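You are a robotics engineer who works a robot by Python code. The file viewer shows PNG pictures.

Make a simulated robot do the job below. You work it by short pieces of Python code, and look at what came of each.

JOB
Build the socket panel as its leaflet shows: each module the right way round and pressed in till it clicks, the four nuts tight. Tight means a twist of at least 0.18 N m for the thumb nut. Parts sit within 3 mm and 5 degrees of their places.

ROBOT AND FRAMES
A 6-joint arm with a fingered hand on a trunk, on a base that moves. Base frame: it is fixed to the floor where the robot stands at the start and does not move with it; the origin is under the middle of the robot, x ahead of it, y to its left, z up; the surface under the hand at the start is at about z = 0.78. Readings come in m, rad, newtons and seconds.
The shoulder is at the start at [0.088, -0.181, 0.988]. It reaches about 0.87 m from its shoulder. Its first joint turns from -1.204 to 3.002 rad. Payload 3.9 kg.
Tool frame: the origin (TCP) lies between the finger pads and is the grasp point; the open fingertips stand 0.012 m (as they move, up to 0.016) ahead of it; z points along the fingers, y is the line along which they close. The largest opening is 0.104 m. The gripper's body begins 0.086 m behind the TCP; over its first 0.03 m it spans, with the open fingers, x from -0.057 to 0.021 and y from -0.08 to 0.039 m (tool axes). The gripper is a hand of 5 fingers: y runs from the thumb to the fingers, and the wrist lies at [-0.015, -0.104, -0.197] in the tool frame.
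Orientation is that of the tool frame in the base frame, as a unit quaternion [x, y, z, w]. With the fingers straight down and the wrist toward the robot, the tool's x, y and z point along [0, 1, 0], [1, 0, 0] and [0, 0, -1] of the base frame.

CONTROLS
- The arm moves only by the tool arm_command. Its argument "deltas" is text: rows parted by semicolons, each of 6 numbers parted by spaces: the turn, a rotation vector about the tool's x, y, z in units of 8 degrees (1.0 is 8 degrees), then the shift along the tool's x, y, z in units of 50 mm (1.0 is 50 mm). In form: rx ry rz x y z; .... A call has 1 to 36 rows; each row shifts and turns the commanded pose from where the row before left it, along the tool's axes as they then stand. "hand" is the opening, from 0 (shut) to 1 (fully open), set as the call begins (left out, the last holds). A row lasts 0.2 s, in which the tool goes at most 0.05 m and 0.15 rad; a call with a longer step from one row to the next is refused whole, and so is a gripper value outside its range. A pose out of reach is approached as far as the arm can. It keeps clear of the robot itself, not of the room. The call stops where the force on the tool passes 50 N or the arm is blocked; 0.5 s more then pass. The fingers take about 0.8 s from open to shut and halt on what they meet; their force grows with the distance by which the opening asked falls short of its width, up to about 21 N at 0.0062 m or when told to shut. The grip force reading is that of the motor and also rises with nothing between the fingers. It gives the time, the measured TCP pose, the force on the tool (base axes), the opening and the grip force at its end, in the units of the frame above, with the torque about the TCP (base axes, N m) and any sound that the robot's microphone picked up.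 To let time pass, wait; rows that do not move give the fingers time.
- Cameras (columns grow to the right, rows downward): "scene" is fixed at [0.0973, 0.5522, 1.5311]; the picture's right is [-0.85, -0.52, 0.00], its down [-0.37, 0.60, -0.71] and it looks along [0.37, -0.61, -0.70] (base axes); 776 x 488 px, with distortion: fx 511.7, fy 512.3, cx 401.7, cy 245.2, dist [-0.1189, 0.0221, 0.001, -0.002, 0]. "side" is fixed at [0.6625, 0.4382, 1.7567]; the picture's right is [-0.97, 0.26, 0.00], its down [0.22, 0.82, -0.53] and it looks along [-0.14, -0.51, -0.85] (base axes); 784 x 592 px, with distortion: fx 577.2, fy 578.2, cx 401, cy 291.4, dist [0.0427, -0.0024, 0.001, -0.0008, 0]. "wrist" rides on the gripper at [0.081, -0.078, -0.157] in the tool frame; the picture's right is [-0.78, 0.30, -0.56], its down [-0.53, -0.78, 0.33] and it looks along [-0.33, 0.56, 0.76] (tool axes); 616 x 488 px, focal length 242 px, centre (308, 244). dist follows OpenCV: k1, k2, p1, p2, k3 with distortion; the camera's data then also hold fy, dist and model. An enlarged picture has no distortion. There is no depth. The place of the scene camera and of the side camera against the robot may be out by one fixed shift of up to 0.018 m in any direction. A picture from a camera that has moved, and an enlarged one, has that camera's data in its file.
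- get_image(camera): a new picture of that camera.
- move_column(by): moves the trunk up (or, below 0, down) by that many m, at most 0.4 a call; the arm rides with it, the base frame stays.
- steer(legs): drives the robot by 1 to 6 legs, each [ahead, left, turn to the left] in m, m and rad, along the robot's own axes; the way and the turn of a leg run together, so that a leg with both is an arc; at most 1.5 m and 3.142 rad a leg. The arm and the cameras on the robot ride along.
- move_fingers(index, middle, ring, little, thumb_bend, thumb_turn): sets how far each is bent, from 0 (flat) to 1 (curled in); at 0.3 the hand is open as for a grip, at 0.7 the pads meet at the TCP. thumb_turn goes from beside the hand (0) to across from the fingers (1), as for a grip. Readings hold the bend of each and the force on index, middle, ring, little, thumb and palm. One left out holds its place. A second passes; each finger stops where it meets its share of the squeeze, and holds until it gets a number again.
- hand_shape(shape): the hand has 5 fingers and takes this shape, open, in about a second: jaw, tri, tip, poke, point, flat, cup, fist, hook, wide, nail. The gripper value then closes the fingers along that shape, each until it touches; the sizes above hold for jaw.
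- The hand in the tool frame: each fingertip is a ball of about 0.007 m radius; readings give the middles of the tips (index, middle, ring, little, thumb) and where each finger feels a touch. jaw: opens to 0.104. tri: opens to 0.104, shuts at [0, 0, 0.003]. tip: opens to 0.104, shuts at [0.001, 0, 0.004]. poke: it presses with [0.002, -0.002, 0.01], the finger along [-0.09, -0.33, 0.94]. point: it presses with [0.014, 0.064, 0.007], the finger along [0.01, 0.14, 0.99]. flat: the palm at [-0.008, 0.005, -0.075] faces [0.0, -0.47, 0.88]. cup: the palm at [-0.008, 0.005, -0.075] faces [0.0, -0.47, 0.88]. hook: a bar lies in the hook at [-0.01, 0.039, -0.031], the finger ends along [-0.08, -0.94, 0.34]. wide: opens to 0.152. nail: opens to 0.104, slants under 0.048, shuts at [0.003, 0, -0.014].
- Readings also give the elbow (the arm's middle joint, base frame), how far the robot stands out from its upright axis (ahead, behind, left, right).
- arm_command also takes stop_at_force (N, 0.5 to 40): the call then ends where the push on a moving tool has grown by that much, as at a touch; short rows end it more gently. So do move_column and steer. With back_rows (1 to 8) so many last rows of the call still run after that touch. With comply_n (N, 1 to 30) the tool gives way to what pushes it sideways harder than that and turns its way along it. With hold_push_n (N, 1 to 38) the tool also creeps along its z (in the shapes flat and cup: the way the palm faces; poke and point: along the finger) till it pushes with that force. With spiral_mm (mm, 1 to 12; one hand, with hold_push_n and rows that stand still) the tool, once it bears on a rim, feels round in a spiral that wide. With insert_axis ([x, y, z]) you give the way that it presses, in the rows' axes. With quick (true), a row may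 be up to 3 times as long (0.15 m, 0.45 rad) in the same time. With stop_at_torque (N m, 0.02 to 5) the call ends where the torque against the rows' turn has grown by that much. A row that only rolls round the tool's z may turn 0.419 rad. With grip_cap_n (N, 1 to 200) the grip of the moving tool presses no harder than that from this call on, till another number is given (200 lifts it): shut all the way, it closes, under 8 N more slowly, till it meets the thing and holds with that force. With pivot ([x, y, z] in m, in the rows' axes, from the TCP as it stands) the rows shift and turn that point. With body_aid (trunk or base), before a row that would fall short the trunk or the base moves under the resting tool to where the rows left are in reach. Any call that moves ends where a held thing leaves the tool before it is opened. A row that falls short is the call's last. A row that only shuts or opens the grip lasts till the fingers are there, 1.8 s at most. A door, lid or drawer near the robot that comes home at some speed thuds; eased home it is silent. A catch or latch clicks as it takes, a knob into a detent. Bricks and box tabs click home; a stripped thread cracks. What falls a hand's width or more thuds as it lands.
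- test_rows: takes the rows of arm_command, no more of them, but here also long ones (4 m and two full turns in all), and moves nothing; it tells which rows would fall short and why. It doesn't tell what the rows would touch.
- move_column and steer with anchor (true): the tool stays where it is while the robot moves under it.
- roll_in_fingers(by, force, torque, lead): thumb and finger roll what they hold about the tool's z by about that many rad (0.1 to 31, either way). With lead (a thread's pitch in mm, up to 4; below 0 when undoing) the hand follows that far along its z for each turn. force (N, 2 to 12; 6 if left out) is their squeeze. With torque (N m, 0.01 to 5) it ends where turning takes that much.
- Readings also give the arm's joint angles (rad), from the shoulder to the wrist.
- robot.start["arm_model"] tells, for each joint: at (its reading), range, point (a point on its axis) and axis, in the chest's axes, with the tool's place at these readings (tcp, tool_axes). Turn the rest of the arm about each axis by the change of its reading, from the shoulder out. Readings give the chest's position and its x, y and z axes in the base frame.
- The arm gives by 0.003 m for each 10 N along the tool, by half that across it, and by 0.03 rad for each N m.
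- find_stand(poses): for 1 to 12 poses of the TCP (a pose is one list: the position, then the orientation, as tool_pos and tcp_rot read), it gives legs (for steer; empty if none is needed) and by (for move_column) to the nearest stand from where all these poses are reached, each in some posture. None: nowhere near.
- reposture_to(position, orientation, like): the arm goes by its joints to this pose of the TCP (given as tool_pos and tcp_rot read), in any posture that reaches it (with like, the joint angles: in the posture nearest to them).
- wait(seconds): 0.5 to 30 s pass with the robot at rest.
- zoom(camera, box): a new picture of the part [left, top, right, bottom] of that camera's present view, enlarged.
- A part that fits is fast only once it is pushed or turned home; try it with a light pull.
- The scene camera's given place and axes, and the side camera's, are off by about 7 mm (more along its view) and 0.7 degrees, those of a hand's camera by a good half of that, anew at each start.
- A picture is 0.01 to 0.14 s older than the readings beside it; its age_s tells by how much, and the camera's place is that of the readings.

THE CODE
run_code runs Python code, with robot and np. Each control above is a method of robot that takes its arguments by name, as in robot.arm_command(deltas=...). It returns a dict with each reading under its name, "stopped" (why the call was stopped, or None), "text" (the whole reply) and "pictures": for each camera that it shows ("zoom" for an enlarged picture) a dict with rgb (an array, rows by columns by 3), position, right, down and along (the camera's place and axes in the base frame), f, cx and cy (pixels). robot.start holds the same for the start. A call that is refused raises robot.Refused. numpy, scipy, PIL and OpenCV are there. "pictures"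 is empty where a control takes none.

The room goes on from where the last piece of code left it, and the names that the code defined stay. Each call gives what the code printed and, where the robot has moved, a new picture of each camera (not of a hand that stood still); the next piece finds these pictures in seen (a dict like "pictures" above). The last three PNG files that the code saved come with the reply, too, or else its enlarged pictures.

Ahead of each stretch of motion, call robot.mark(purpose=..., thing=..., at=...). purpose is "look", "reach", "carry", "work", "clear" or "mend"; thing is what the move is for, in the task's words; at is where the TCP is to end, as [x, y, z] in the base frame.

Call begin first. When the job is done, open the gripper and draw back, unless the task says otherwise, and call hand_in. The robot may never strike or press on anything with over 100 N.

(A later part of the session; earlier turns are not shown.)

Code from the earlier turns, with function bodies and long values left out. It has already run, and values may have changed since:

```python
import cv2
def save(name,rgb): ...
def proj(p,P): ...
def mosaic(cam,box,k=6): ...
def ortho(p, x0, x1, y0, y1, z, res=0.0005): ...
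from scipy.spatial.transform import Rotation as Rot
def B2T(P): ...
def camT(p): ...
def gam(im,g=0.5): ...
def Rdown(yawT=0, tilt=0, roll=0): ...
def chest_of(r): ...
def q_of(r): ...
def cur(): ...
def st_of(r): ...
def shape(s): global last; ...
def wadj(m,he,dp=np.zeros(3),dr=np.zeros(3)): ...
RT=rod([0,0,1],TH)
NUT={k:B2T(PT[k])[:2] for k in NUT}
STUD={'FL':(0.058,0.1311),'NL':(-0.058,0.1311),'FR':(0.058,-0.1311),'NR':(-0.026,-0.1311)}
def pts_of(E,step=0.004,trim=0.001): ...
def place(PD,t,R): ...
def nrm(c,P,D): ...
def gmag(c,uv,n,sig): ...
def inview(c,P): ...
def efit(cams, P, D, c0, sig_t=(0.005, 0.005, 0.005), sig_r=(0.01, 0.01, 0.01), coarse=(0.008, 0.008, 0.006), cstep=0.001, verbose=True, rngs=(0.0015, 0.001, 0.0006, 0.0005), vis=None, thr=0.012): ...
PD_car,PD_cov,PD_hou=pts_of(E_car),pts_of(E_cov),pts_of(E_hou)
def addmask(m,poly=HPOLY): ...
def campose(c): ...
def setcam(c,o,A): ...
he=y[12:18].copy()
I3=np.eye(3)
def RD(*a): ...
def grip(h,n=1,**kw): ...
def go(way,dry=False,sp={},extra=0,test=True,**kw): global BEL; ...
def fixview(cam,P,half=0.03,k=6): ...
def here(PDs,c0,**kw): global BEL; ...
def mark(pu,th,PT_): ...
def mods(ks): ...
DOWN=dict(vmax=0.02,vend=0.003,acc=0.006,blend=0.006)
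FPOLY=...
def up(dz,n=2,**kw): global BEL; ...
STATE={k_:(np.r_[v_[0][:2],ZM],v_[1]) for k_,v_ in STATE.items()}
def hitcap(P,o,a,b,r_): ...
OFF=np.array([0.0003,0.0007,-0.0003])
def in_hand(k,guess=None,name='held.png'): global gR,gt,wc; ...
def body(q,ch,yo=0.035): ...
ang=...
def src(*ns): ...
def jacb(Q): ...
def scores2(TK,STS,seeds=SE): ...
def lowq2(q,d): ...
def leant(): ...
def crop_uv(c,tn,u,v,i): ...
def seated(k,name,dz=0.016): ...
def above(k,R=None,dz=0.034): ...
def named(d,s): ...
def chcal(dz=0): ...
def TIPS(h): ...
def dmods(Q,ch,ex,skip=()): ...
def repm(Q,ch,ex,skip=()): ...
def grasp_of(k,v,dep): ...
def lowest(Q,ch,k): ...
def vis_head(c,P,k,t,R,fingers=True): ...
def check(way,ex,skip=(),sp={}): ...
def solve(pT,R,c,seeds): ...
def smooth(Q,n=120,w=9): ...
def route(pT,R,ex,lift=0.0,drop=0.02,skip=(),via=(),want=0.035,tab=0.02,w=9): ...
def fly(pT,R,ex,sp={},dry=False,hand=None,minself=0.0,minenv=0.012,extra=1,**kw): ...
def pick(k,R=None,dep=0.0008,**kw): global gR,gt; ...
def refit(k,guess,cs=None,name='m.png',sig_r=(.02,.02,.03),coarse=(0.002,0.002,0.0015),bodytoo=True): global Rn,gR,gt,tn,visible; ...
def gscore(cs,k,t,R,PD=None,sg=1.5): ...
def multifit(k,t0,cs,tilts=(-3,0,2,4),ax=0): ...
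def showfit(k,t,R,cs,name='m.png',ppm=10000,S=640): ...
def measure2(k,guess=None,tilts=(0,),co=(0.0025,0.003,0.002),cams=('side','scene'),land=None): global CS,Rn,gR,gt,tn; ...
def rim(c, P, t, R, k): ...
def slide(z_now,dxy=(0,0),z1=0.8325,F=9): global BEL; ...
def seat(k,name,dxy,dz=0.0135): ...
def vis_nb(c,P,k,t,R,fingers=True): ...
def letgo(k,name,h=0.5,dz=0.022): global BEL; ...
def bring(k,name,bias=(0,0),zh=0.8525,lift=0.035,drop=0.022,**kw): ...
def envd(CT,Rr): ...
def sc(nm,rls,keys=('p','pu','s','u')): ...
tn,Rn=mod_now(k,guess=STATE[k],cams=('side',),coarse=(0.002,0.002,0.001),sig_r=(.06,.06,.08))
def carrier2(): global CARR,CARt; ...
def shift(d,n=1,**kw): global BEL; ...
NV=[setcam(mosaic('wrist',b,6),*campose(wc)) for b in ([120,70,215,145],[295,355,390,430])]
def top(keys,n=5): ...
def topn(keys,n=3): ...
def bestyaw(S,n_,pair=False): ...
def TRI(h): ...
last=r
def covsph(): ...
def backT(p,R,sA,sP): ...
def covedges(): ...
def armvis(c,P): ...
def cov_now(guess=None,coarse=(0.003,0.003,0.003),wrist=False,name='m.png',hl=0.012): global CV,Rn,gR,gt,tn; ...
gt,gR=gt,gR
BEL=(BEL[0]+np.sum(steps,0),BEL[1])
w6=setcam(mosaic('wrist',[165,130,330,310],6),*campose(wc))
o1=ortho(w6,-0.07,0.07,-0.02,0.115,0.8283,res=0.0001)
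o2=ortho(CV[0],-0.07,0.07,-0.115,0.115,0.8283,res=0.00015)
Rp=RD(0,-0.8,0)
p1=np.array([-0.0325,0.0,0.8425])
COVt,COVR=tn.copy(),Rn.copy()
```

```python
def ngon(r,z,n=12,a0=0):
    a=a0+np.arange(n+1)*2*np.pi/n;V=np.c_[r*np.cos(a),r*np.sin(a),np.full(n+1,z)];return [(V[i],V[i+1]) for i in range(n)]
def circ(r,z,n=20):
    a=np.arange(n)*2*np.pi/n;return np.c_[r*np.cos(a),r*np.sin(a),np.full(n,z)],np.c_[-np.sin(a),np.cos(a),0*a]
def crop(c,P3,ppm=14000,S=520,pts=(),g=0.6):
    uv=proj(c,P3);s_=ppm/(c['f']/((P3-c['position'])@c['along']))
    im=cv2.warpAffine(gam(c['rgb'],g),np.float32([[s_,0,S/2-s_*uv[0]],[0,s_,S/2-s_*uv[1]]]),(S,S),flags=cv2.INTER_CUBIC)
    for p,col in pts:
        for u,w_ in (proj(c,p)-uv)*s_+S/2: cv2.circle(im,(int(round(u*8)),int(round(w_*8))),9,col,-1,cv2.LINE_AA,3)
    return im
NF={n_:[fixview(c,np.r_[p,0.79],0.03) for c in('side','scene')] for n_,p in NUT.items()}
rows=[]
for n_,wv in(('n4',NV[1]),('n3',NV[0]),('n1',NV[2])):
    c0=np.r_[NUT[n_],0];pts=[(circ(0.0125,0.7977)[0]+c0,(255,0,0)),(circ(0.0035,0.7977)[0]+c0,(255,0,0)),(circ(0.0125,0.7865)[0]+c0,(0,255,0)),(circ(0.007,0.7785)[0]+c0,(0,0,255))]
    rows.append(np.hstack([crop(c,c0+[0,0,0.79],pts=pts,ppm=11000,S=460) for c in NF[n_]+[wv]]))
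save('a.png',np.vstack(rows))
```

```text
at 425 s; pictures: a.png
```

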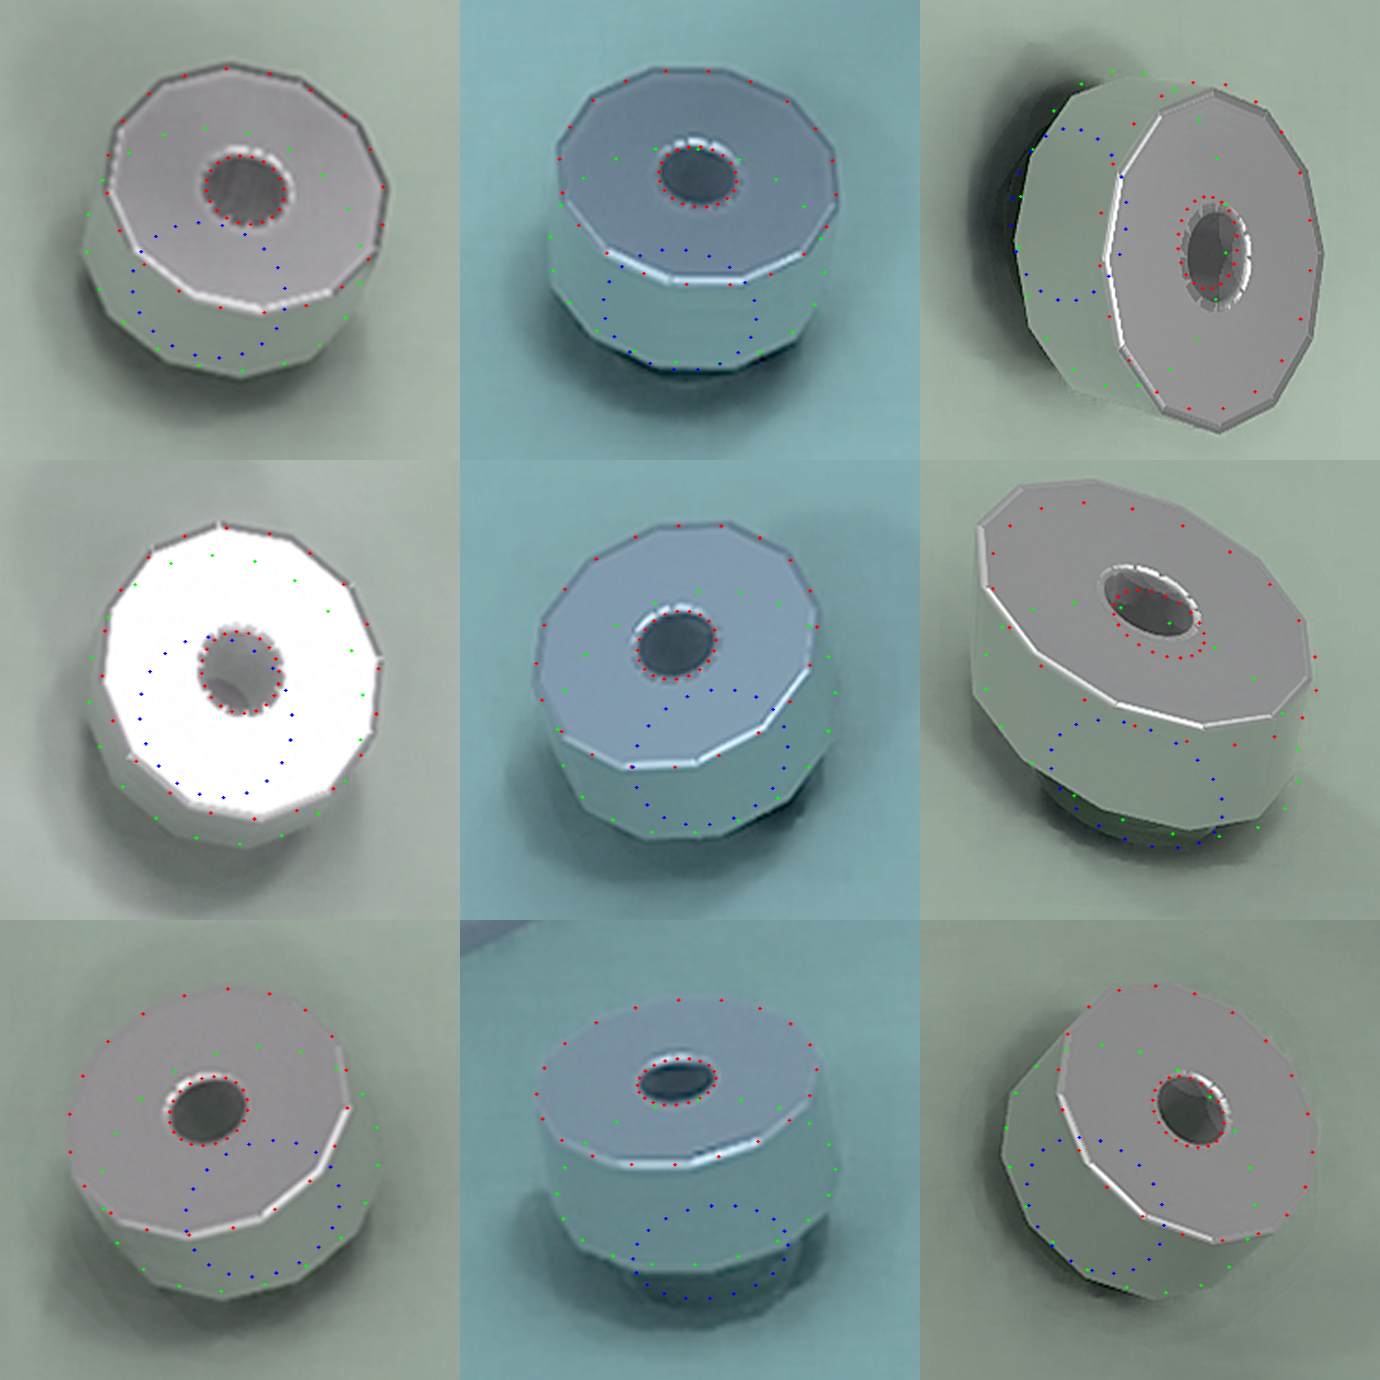

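```python
NR_,NH,NT=0.0130,0.012,0.0192
def nutPD(a0):
    E=ngon(NR_,0,12,a0);P,D=pts_of(E,step=0.0016,trim=0);N=P*[1,1,0];N=np.cross(D,[0,0,1.])
    h=circ(0.0033,-0.0004,16)
    return np.vstack([P,P-[0,0,NH],h[0]]),np.vstack([D,D,h[1]]),N
def nutvis(c,P,N,t,R,fingers=False):
    n=len(N);f_=((c['position']-P[:n])*(N@R.T)).sum(1)/np.linalg.norm(c['position']-t)>0.05;ok=np.r_[~f_,f_,np.ones(len(P)-2*n,bool)]
    if fingers: ok&=armvis(c,P)
    return ok
def nutfit(cs,t,R=I3,coarse=(0.002,0.002,0.001),sig_t=(.003,.003,.002),sig_r=(.002,.002,.1),fingers=False,name=None,angs=np.radians(np.arange(0,30,5))):
    out=[]
    for a0 in angs:
        P0,D0,N=nutPD(a0);P,D=P0@R.T+t,D0@R.T;vis=[nutvis(c,P,N,t,R,fingers) for c in cs]
        v=efit(cs,P,D,t,coarse=coarse,cstep=0.0005,sig_t=sig_t,sig_r=sig_r,rngs=(0.0007,0.0005,0.0004),vis=vis,verbose=False);t1,R1=t+v[:3],Rot.from_rotvec(v[3:]).as_matrix()@R
        P,D=P0@R1.T+t1,D0@R1.T;sc=0
        for c,ok in zip(cs,vis):
            ok=ok&inview(c,P)
            if ok.any(): uv,n=nrm(c,P[ok],D[ok]);sc+=np.minimum(gmag(c,uv,n,1.5),0.06).mean()
        out.append((sc,t1,R1,a0,P,vis))
    sc,t1,R1,a0,P,vis=max(out,key=lambda o:o[0]);x_=R1@[np.cos(a0),np.sin(a0),0];ang=np.degrees(np.arctan2(x_[1],x_[0]))%30
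    print('nut',(t1*1000).round(2),'axis tilt deg',np.degrees(R1[:2,2]).round(2),'corner at %.1f deg'%ang,'score',np.round(sorted([o[0] for o in out])[::-1][:3],3))
    if name: save(name,np.hstack([crop(c,t1-[0,0,0.009],pts=[(P[ok&inview(c,P)],(255,0,0))]+[(np.array([*s,0.8337])+circ(0.0018,0,8)[0],(0,255,0)) for s in STUD.values() if np.hypot(*(t1[:2]-s))<0.02],ppm=9500,S=500) for c,ok in zip(cs,vis)]))
    return t1,R1,ang
NS={}
for n_ in NUT: print(n_,end=' ');NS[n_]=nutfit(NF[n_],np.r_[NUT[n_],0.7977],name='a.png' if n_=='n2' else None)
s0=st_of(last);TK={}
for n_,p_,z_ in(('n3',NUT['n3'],0.797),('n4',NUT['n4'],0.797),('FR',STUD['FR'],0.843),('NR',STUD['NR'],0.843),('NL',STUD['NL'],0.843),('FL',STUD['FL'],0.843)):
    for y_ in range(-105,91,15): TK[(n_,y_)]=((*p_,z_),Rdown(y_,0,0))
S_,Q_=scores2(TK,np.array([s0]))
for n_ in('n3','n4','FR','NR','NL','FL'): print(n_,{q[1]:float(v[0].round(3)) for q,v in S_.items() if q[0]==n_ and v[0]>0})
```

```text
n1 nut [414.06 159.02 797.86] axis tilt deg [0.02 0.  ] corner at 2.0 deg score [0.095 0.095 0.095]
n2 nut [336.38  38.88 797.65] axis tilt deg [ 0.03 -0.01] corner at 30.0 deg score [0.108 0.108 0.107]
n3 nut [-30.36 472.64 798.08] axis tilt deg [0.01 0.02] corner at 2.1 deg score [0.114 0.111 0.11 ]
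n4 nut [-135.13  154.38  798.23] axis tilt deg [-0.    0.01] corner at 28.9 deg score [0.118 0.118 0.117]
n3 {-15: 0.018, 0: 0.021, 15: 0.019, 30: 0.019, 45: 0.028, 60: 0.044, 75: 0.042}
n4 {-90: 0.001, -45: 0.001, -30: 0.013, -15: 0.032, 0: 0.057, 15: 0.062, 30: 0.061, 45: 0.06, 60: 0.06, 75: 0.06, 90: 0.06}
FR {-90: 0.025, -75: 0.045, -60: 0.055, -45: 0.06, -30: 0.057, -15: 0.047, 0: 0.036, 15: 0.032, 30: 0.027}
NR {-105: 0.041, -90: 0.057, -75: 0.059, -60: 0.058, -45: 0.053, -30: 0.044, -15: 0.031, 0: 0.018, 30: 0.016, 45: 0.033, 60: 0.03, 75: 0.015}
NL {-90: 0.011, -75: 0.028, -60: 0.048, -45: 0.061, -30: 0.078, -15: 0.09, 0: 0.088, 15: 0.085, 30: 0.079, 45: 0.068, 60: 0.063, 75: 0.066, 90: 0.065}
FL {-90: 0.026, -75: 0.052, -60: 0.068, -45: 0.08, -30: 0.087, -15: 0.092, 0: 0.09, 15: 0.08, 30: 0.07, 45: 0.063, 60: 0.055, 75: 0.041, 90: 0.01}
at 425 s; pictures: a.png
```

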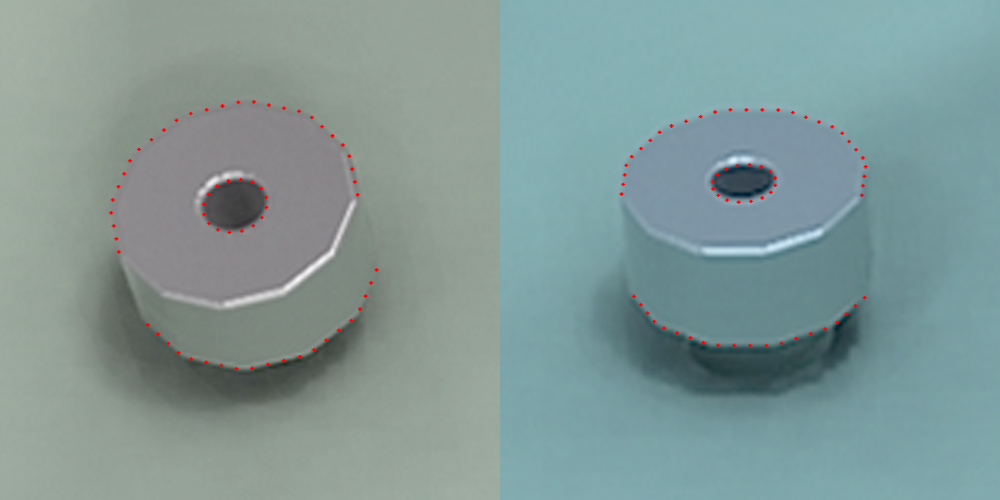

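```python
def world(skip=()): return [place(PD_cov,COVt,COVR)]+mods([q for q in STATE if q not in skip])
BEL=(B2T(cur()[0])+OFF,RT.T@cur()[1]);mark('clear','cover frame',BEL[0]+[0,0,0.028])
up(0.028,n=3,grip_cap_n=200)
n_='n4';tN=np.r_[NS[n_][0][:2],0.7979];mark('reach','thumb nut',tN+[0,0,0.0005])
shape('tip')
Rb=RD(14,0,0);r=fly(tN+[0,0,0.032],Rb,TIPS(0.7),hand=0.38,lift=0.0,drop=0.025);assert r['stopped'] is None
def nutPDw(n_):
    P0,D0,N=nutPD(np.radians(NS[n_][2]));t=np.r_[NS[n_][0][:2],0.7979];return P0[:len(N)]+t,D0[:len(N)]
def over_nut(n_,name='m.png'):
    global tN
    here(world()+[nutPDw(q) for q in NUT],tN,box=(0,20,460,488),sig_r=(.003,)*3,name='w.png')
    cw=setcam(addmask(mosaic('wrist',[225,245,345,365],5),FPOLY),*campose(wc));tN=nutfit([cw],np.r_[NS[n_][0][:2],0.7979],sig_t=(.003,.003,.0002),name=name,angs=np.radians([NS[n_][2]]),coarse=(0.002,0.002,0))[0];print('nut - tool mm',((tN-BEL[0])*1000).round(1))
over_nut(n_)
```

```text
t 426.1 stop None T [-0.032  -0.0011  0.8703] F [0.4, -0.5, 0.8] M [0.04, 0.01, 0.04] w 0.0001 ff [0.0, 0.0, 0.0, 0.0, 0.1, 0.1]
   stops so far : 2
tip 0.0954 [0.32, 0.92, 0.96, 0.99, 0.32, 0.99] [[0.0005, 0.0547, 0.0031], [-0.0091, -0.0056, -0.0458], [-0.0249, -0.0073, -0.0567], [-0.0363, -0.0084, -0.0653], [-0.0017, -0.0564, 0.0025]]
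 env 0.128 at 0.00 sph 43 table -0.000 self 0.088 jm 0.47 q2max 1.03 q4min 1.79 |q6|min 0.77 len 0.21
{'sockA': (0.033, 0.2), 'sockB': (0.028, 0.06), 'sw1': (0.029, 0.11), 'sw2': (0.038, 0.0), 'blue1': (0.027, 0.37), 'blue2': (0.027, 0.3), 'purple': (0.027, 0.25), 'yel1': (0.031, 0.16), 'yel2': (0.036, 0.0)}
smin 0.049
rows 9 ikerr 0.0000 clear board/wedge/wall/table [0.167 0.188 0.458 0.074] self 0.088 jmargin 0.47 maxdq 0.13 |q6|min 0.79 qend [-0.4   0.33  1.95 -0.06 -0.98  0.61]
 env 0.128 at 0.00 sph 43 table -0.000 self 0.088 jm 0.47 q2max 1.03 q4min 1.79 |q6|min 0.77 len 0.21
t 429.8 stop None T [-0.1338  0.1532  0.8295] F [0.3, 0.1, -0.2] M [0.01, -0.02, -0.01] w 0.0376 ff [0.0, 0.1, 0.0, 0.0, 0.0, 0.1]
   stops so far : 2
   read-bel mm [ 1.4 -0.1  0.5] deg [-0.02 -0.26  0.17] q [-0.39  0.33  1.95 -0.06 -0.98  0.61]
['stops so far: 2']
efit shift mm [ 2.62 -2.43 -5.6 ] turn deg [-0.24 -0.5   0.06] n [150] of [165] med res mm 0.181
tool [-0.1372  0.155   0.8345] off mm [-3.4  1.8  5. ] rot vs down [ 0.2   0.15 14.26] roff [0.2  0.43 0.09]
nut [-135.55  154.33  797.98] axis tilt deg [0.   0.01] corner at 29.0 deg score [0.05]
nut - tool mm [  1.6  -0.7 -36.6]
at 430 s; pictures: scene, wrist, side, w.png, m.png
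```

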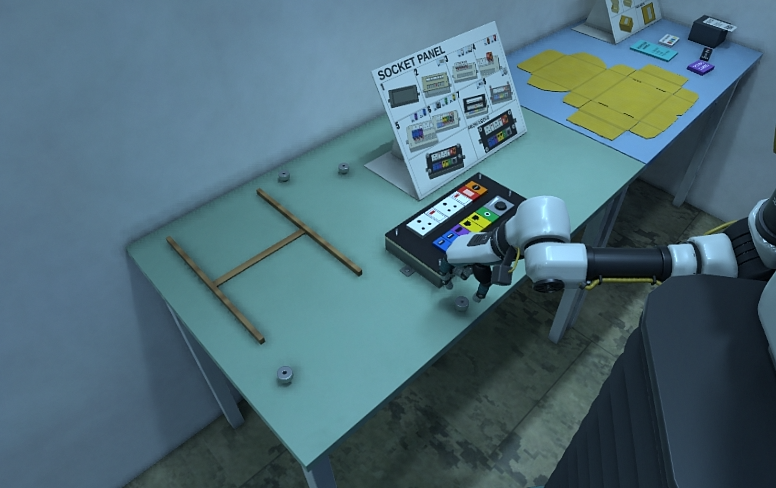

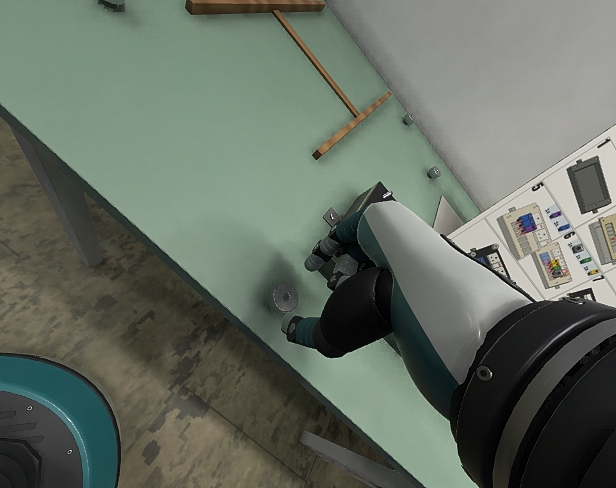

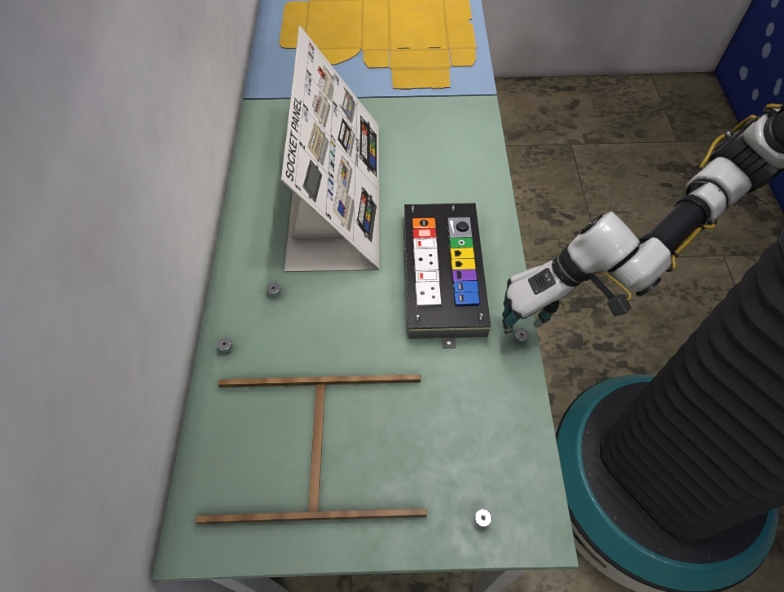

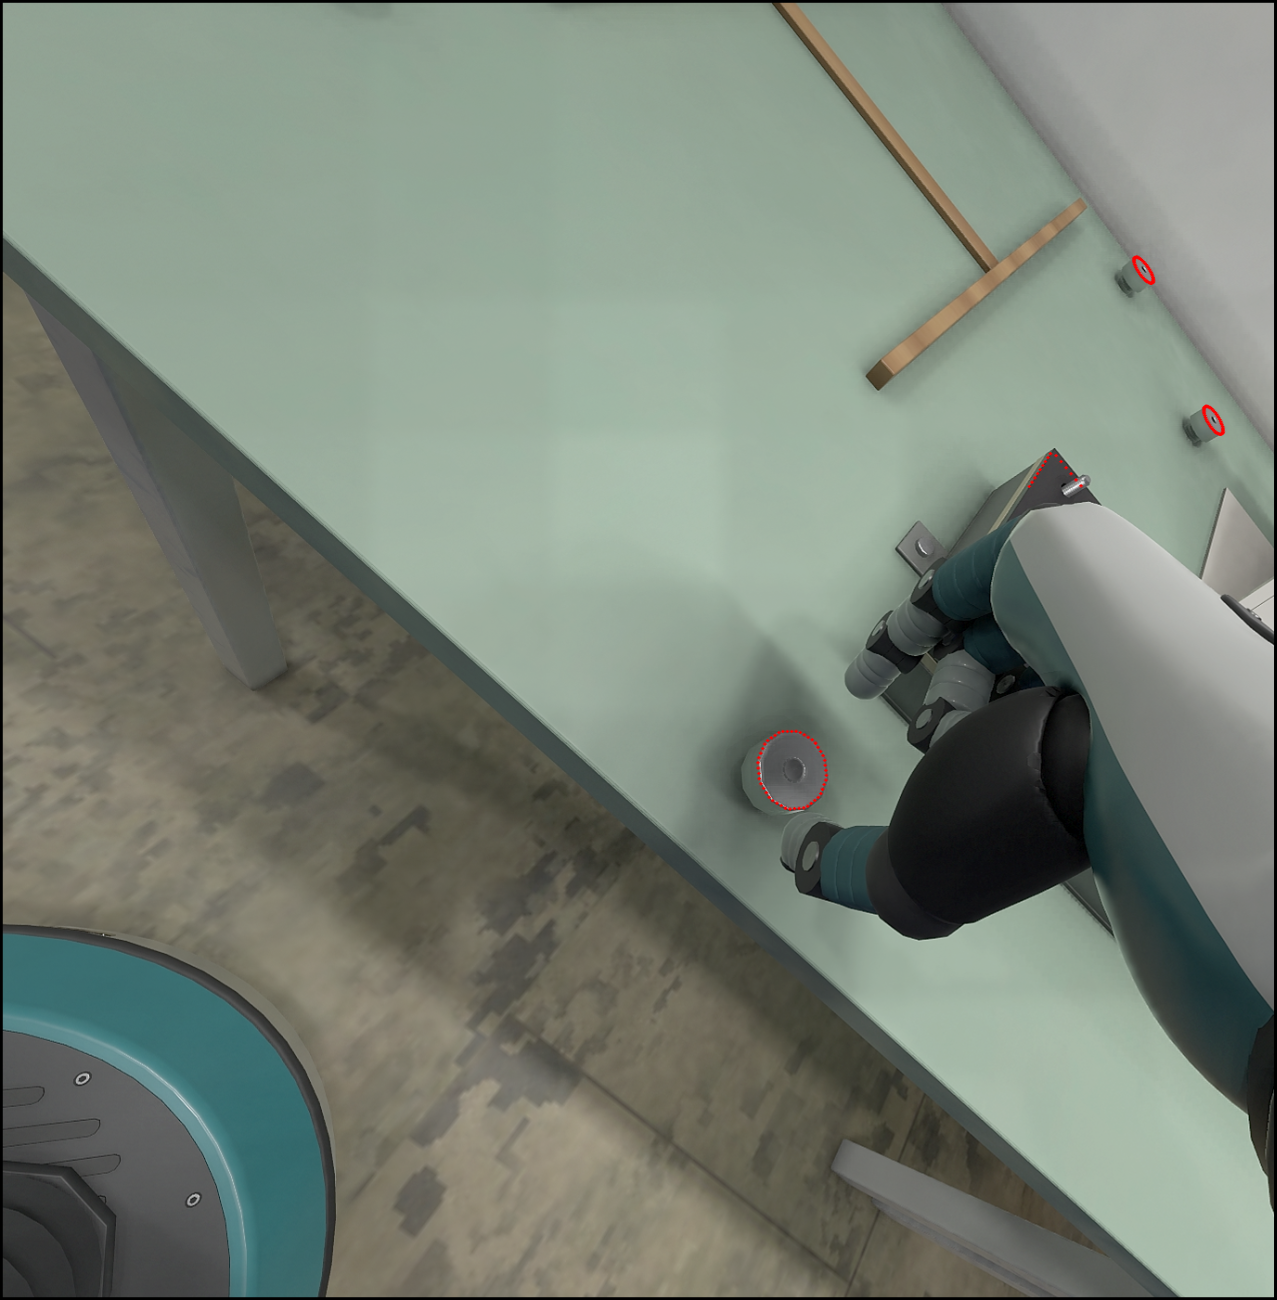

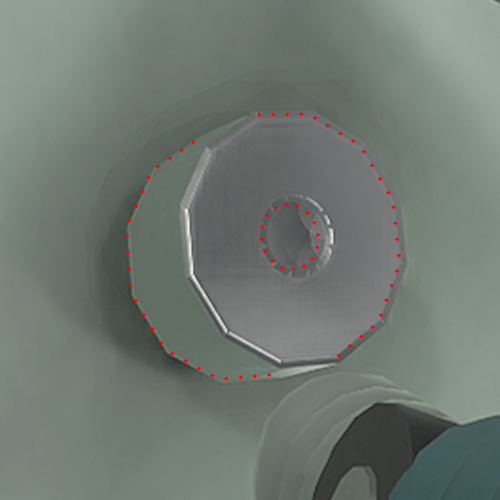

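```python
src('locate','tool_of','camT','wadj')
def wcam(box,k=5,poly=None):
    return addmask(camT(wadj(mosaic('wrist',list(box),k),he)),FPOLY if poly is None else poly)
cw=wcam([225,245,345,365]);pr=B2T(cur()[0])
for zs in(0.003,0.0001):
    t1=nutfit([cw],np.r_[NS[n_][0][:2],0.7975],sig_t=(.003,.003,zs),name='m.png' if zs>0.001 else None,angs=np.radians([NS[n_][2]]),coarse=(0.003,0.003,0))[0];print('OFF mm',((np.r_[NS[n_][0][:2],0.7979]-t1)*1000).round(1))
```

```text
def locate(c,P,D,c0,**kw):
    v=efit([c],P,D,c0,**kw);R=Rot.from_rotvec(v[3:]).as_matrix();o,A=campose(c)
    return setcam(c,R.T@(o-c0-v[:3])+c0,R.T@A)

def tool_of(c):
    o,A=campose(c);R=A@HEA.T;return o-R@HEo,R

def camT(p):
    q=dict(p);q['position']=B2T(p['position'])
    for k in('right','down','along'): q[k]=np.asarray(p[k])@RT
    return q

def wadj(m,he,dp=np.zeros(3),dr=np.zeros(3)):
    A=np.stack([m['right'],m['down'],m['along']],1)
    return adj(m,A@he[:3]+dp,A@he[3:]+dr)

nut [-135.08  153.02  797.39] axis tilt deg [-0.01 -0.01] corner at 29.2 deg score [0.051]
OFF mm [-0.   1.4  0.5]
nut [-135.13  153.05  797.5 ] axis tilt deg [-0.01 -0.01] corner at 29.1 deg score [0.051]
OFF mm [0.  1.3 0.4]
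at 430 s; pictures: m.png
```

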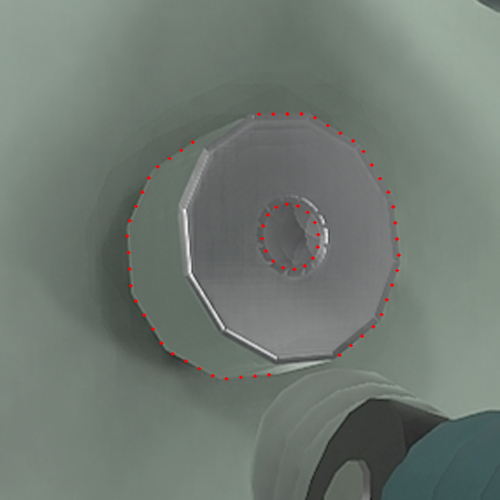

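```python
def over_nut(n_,name='m.png'):
    global OFF,BEL,tN
    cw=wcam([225,245,345,365]);tN=np.r_[NS[n_][0][:2],0.7979]
    t1=nutfit([cw],tN-OFF,sig_t=(.003,.003,.001),name=name,angs=np.radians([NS[n_][2]]),coarse=(0.003,0.003,0))[0];OFF=tN-t1;BEL=(B2T(cur()[0])+OFF,RT.T@cur()[1]);print('OFF',(OFF*1000).round(1),'nut - tool mm',((tN-BEL[0])*1000).round(1))
NUTSPH=[((0,0,0.006),0.0135),((0,0,0.014),0.008)]
def take_nut(R,dep=0.0033):
    global gt,gR
    p=tN+[0,0,-dep]-R@[0,0,0.0036];r=go([(p+[0,0,0.014],R),(p,R)],sp=DOWN);grip(0.0,n=2);assert min(last['finger forces'][0],last['finger forces'][4])>8
    gt,gR=BEL[1].T@(tN-BEL[0]),BEL[1].T@I3
def nut_now(s_,guess=None,coarse=(0.003,0.003,0.002),name='m.png',cams=('side','scene'),sig_r=(.03,.03,.1),loc=True):
    global tn,Rn,gt,gR,CS,ang
    if loc: here(world(),np.r_[STUD[s_],0.83],box=(0,20,460,488),sig_r=(.003,)*3,coarse=(0.003,0.003,0.003),cstep=0.0005)
    t0=BEL[0]+BEL[1]@gt if guess is None else np.array(guess)
    CS=[fixview(c,t0,0.03) for c in cams]+[setcam(addmask(mosaic('wrist',[245,225,365,335],5),FPOLY),*campose(wc))]
    tn,Rn,ang=nutfit(CS,t0,coarse=coarse,sig_r=sig_r,fingers=True,name=name);gt,gR=BEL[1].T@(tn-BEL[0]),BEL[1].T@Rn
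    bt=tn-NT*Rn[:,2];print('top off stud mm',((tn[:2]-STUD[s_])*1000).round(2),'bottom',((bt-[*STUD[s_],0.8337])*1000).round(2),'gap to cover %.2f'%((bt[2]-0.8217)*1000),'tool off stud',((BEL[0][:2]-STUD[s_])*1000).round(2),'gt',(gt*1000).round(1))
over_nut(n_)
take_nut(Rb);s_='NR';mark('carry','thumb nut',[*STUD[s_],0.851]);Rs=RD(-38,0,0)
r=fly(np.array([*STUD[s_],0.8585]),Rs,TIPS(0.25)+NUTSPH,lift=0.07,drop=0.016,dry=True)
```

```text
nut [-133.32  152.13  793.29] axis tilt deg [0.   0.02] corner at 28.6 deg score [0.051]
OFF [-1.8  2.2  4.6] nut - tool mm [  0.5  -1.1 -36.2]
rows 4 ikerr 0.0000 clear board/wedge/wall/table [0.247 0.301 0.546 0.043] self 0.076 jmargin 0.60 maxdq 0.04 |q6|min 0.89 qend [-0.37  0.29  1.83 -0.08 -0.89  0.6 ]
t 430.9 stop None T [-0.1347  0.1526  0.7927] F [-0.6, 0.0, -0.6] M [-0.01, -0.03, 0.02] w 0.0376 ff [0.0, 0.0, 0.0, 0.0, 0.1, 0.1]
   stops so far : 2
   read-bel mm [-1.3  0.4 -0.9] deg [ 0.34  0.33 -0.15]
t 432.6 stop None T [-0.1347  0.1529  0.7926] F [-0.4, 0.2, 0.2] M [0.01, 0.01, 0.0] w 0.02 ff [19.2, 0.1, 0.0, 0.0, 19.1, 0.1]
   mean force : [0.04, -0.09, 0.05]
   touch : [[0.0035, 0.013, 0.0042], None, None, None, [0.0018, -0.0114, 0.0031]]
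   stops so far : 2
   tips [[0.0028, 0.0165, 0.004], [-0.0076, -0.0044, -0.0552], [0.0013, -0.0154, 0.0025]] gripF 21.0
 env 0.141 at 1.00 sph 43 table -0.035 self 0.076 jm 0.39 q2max 1.23 q4min 1.57 |q6|min 0.87 len 0.39
{'blue1': (0.03, 0.0), 'blue2': (0.031, 0.45), 'purple': (0.031, 0.46), 'yel1': (0.029, 0.6), 'yel2': (0.027, 0.66), 'green': (0.027, 0.7), 'dim': (0.018, 1.0)}
smin 0.027
rows 14 ikerr 0.0000 clear board/wedge/wall/table [0.15  0.166 0.448 0.058] self 0.082 jmargin 0.39 maxdq 0.16 |q6|min 0.89 qend [-0.63  1.09  1.57  0.28 -0.92  1.8 ]
 env 0.141 at 0.98 sph 43 table -0.035 self 0.076 jm 0.39 q2max 1.22 q4min 1.57 |q6|min 0.87 len 0.38
15 every row is in reach
at 433 s; pictures: scene, wrist, side, m.png
```

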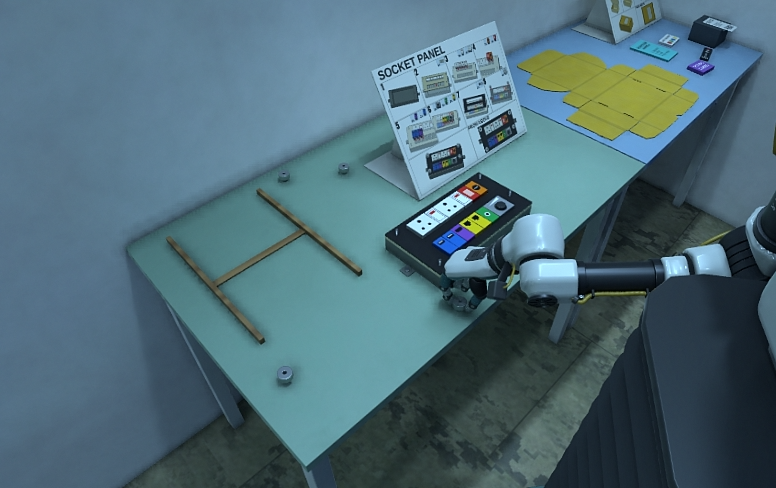

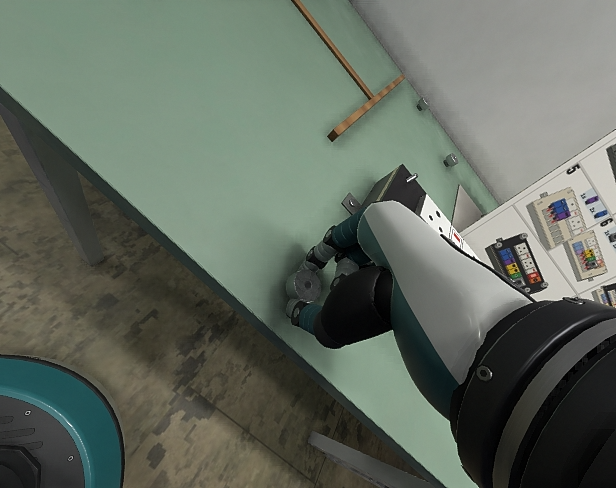

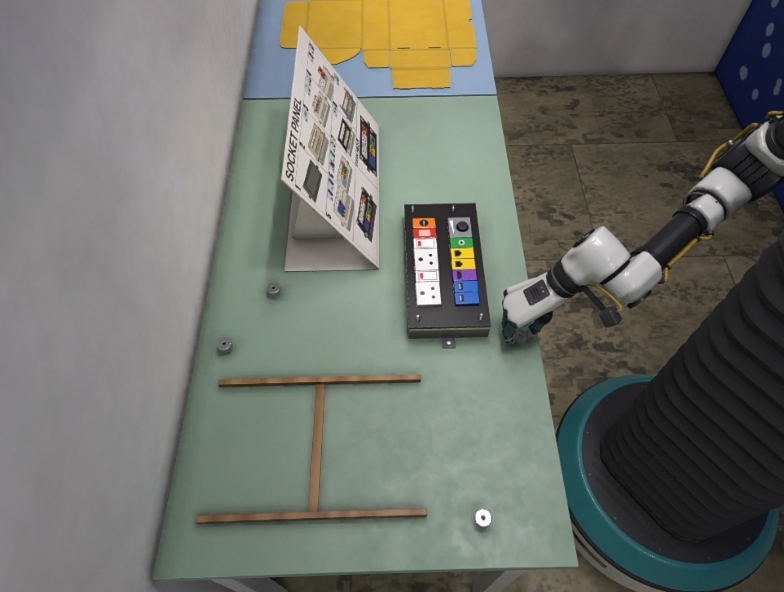

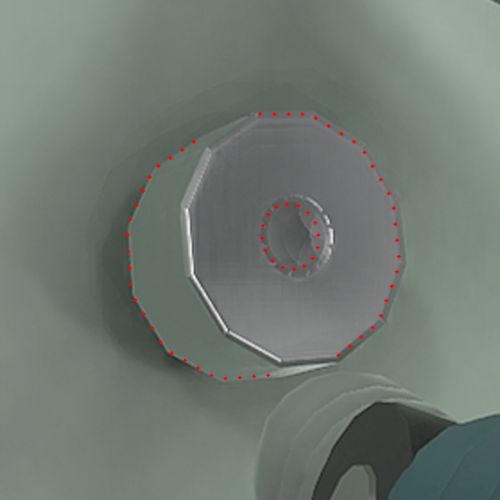

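```python
OFF=np.array([0,0.0014,0.0005]);BEL=(B2T(cur()[0])+OFF,RT.T@cur()[1])
cw=wcam([245,225,365,335]);cw['position']=cw['position']+OFF
CS=[fixview(c,tN,0.03) for c in('side','scene')]
t1,R1,_=nutfit(CS,tN,fingers=True,name='a.png');t2,R2,_=nutfit([cw],t1,sig_t=(.003,.003,.0002),coarse=(0.003,0.003,0),fingers=True,name='m.png')
OFF=OFF+t1-t2;BEL=(B2T(cur()[0])+OFF,BEL[1]);gt,gR=BEL[1].T@(t1-BEL[0]),BEL[1].T@R1;print(OFF,gt)
```

```text
nut [-132.99  157.13  798.85] axis tilt deg [ 0.   -0.01] corner at 28.3 deg score [0.111 0.109 0.109]
nut [-132.57  156.79  798.87] axis tilt deg [ 0.   -0.01] corner at 15.7 deg score [0.06  0.059 0.058]
[-0.0004  0.0017  0.0005] [ 0.002   0.0027 -0.0058]
at 433 s; pictures: a.png, m.png
```

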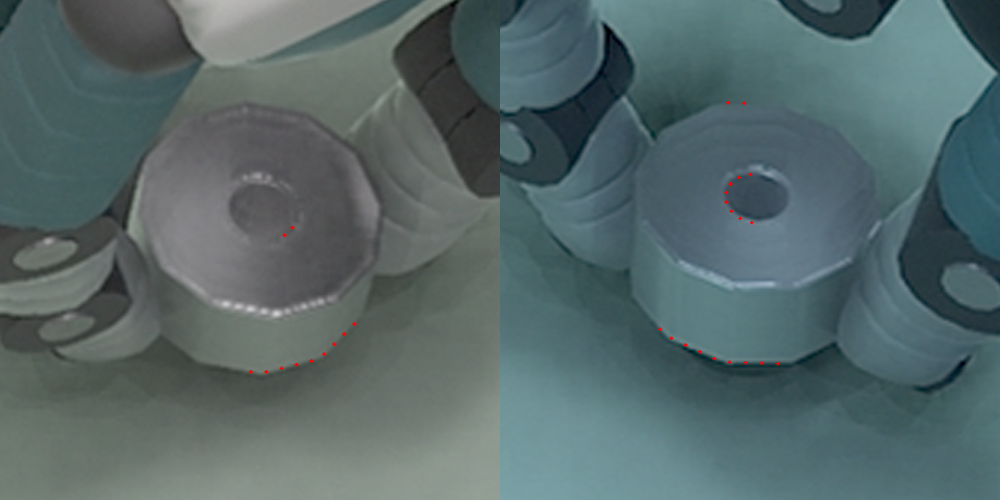

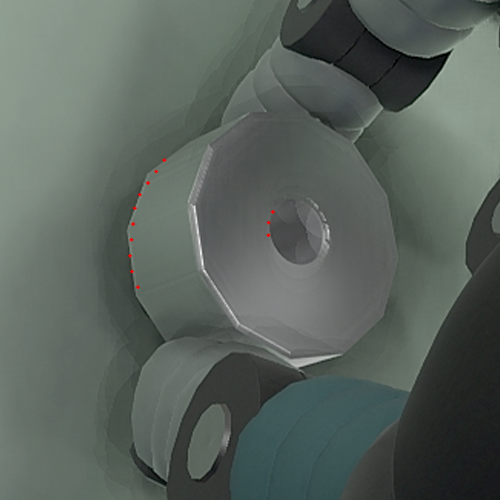

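```python
def fingvis(c,P):
    o=np.array(c['position']);ok=np.ones(len(P),bool)
    if np.linalg.norm(o-BEL[0])>0.4:
        C_,R_,p_,_=body(q_of(last),chest_of(last));C_=B2T(C_)+BEL[0]-B2T(p_)
        for cc,r_ in list(zip(C_,R_))[:-4]: ok&=~hitcap(P,o,cc,cc,r_*0.9)
    for i,sg in((0,1),(4,-1)):
        tp=np.array(last['fingertips'][i]);ok&=~hitcap(P,o,BEL[0]+BEL[1]@tp,BEL[0]+BEL[1]@(tp+[0,sg*0.013,-0.025]),0.0078)
    return ok
def nutvis(c,P,N,t,R,fingers=False):
    n=len(N);f_=((c['position']-P[:n])*(N@R.T)).sum(1)/np.linalg.norm(c['position']-t)>0.05;ok=np.r_[~f_,f_,np.ones(len(P)-2*n,bool)]
    if fingers: ok&=fingvis(c,P)
    return ok
cw=wcam([245,225,365,335]);cw['position']=cw['position']+OFF
t1,R1,_=nutfit(CS+[cw],t1,fingers=True,name='a.png',sig_r=(.03,.03,.1));gt,gR=BEL[1].T@(t1-BEL[0]),BEL[1].T@R1;print(gt)
```

```text
nut [-132.67  156.95  798.61] axis tilt deg [ 2.   -1.01] corner at 4.1 deg score [0.163 0.162 0.161]
[ 0.0017  0.003  -0.0055]
at 433 s; pictures: a.png
```

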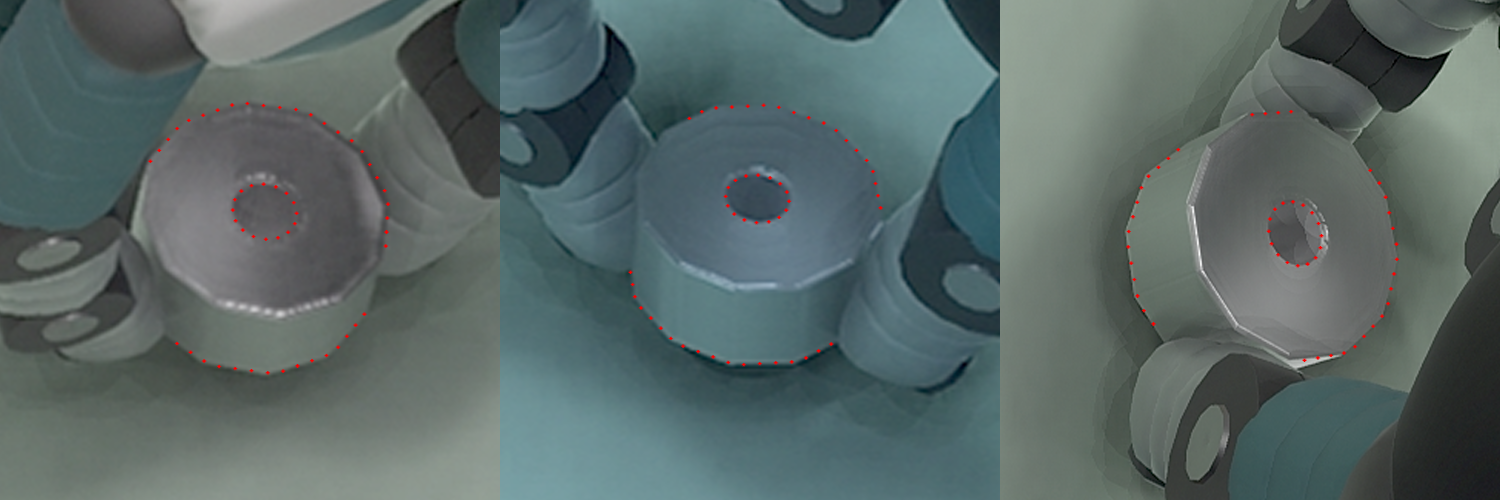

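```python
def nutsph(): return [(tuple(gt+gR@np.array([0,0,-0.006])),0.0135),(tuple(gt+gR@np.array([0,0,-0.013])),0.008)]
Rs=RD(-42,0,0);pS=np.array([*STUD[s_],0.8572])-Rs@gt
Q,c=route(pS,Rs,TIPS(0.25)+nutsph(),lift=0.07,drop=0.016);print(jacb(Q)[1].round(3))
r=fly(pS,Rs,TIPS(0.25)+nutsph(),lift=0.07,drop=0.016,sp=dict(qmax=0.15));assert r['stopped'] is None
nut_now(s_)
```

```text
env 0.142 at 1.00 sph 43 table -0.037 self 0.076 jm 0.44 q2max 1.18 q4min 1.58 |q6|min 0.87 len 0.38
{'orange': (0.04, 0.86), 'blue1': (0.028, 0.0), 'blue2': (0.028, 0.45), 'purple': (0.027, 0.51), 'yel1': (0.027, 0.57), 'yel2': (0.027, 0.61), 'green': (0.027, 0.65), 'dim': (0.011, 1.0)}
smin 0.033
[0.106 0.106 0.107 0.107 0.108 0.108 0.108 0.108 0.108 0.108 0.108 0.108 0.107 0.107 0.106 0.105 0.105 0.104 0.103 0.102 0.101 0.1   0.098 0.097 0.096 0.095
 0.094 0.093 0.092 0.091 0.09  0.089 0.089 0.088 0.088 0.087 0.087 0.086 0.086 0.085 0.085 0.084 0.084 0.083 0.083 0.082 0.082 0.081 0.081 0.08  0.08  0.079
 0.079 0.078 0.078 0.077 0.077 0.076 0.075 0.075 0.074 0.074 0.073 0.073 0.072 0.072 0.071 0.071 0.07  0.07  0.069 0.069 0.068 0.068 0.067 0.067 0.066 0.066
 0.065 0.065 0.064 0.064 0.063 0.063 0.062 0.062 0.061 0.061 0.06  0.06  0.059 0.059 0.058 0.058 0.057 0.057 0.056 0.056 0.056 0.055 0.055 0.054 0.054 0.053
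 0.053 0.052 0.052 0.051 0.051 0.05  0.05  0.05  0.049 0.049 0.048 0.048 0.047 0.047 0.047 0.046 0.046 0.045 0.045 0.044 0.044 0.044 0.043 0.043 0.042 0.042
 0.042 0.041 0.041 0.04  0.04  0.04  0.039 0.039 0.039 0.038 0.038 0.038 0.037 0.037 0.037 0.036 0.036 0.036 0.035 0.035 0.035 0.035 0.035 0.034 0.034 0.034
 0.034 0.034 0.034 0.034 0.033 0.034 0.034 0.035 0.036 0.037 0.039 0.04  0.042 0.044 0.047 0.049 0.051 0.053]
 env 0.142 at 1.00 sph 43 table -0.037 self 0.076 jm 0.44 q2max 1.18 q4min 1.58 |q6|min 0.87 len 0.38
{'orange': (0.04, 0.86), 'blue1': (0.028, 0.0), 'blue2': (0.028, 0.45), 'purple': (0.027, 0.51), 'yel1': (0.027, 0.57), 'yel2': (0.027, 0.61), 'green': (0.027, 0.65), 'dim': (0.011, 1.0)}
smin 0.033
rows 15 ikerr 0.0000 clear board/wedge/wall/table [0.151 0.168 0.453 0.052] self 0.085 jmargin 0.45 maxdq 0.14 |q6|min 0.92 qend [-0.6   1.06  1.58  0.28 -0.99  1.82]
 env 0.142 at 0.98 sph 43 table -0.037 self 0.076 jm 0.45 q2max 1.18 q4min 1.58 |q6|min 0.87 len 0.38
t 436.8 stop None T [-0.0294 -0.1328  0.8537] F [0.3, 0.4, -0.6] M [0.03, 0.01, 0.06] w 0.02 ff [19.0, 0.1, 0.0, 0.1, 19.0, 0.0]
   touch : [[0.003, 0.0129, 0.0045], None, None, None, [0.0032, -0.0102, 0.0028]]
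   stops so far : 2
   read-bel mm [-0.5 -0.7  2.5] deg [-0.18 -0.37  0.35] q [-0.64  1.09  1.6   0.27 -0.98  1.86]
['stops so far: 2']
efit shift mm [0.43 0.75 0.49] turn deg [-0.17 -0.01  0.01] n [1483] of [1557] med res mm 0.141
tool [-0.0287 -0.1311  0.8533] off mm [ 0.7  1.8 -0.4] rot vs down [  0.11  -0.38 -41.54] roff [ 0.15 -0.01  0.12]
nut [ -25.03 -129.51  859.41] axis tilt deg [-0.37 -2.15] corner at 1.6 deg score [0.17  0.17  0.169]
top off stud mm [0.97 1.59] bottom [1.09 2.31 6.52] gap to cover 18.52 tool off stud [-2.72  0.04] gt [ 3.6  1.8 -6. ]
at 437 s; pictures: scene, wrist, side, m.png
```

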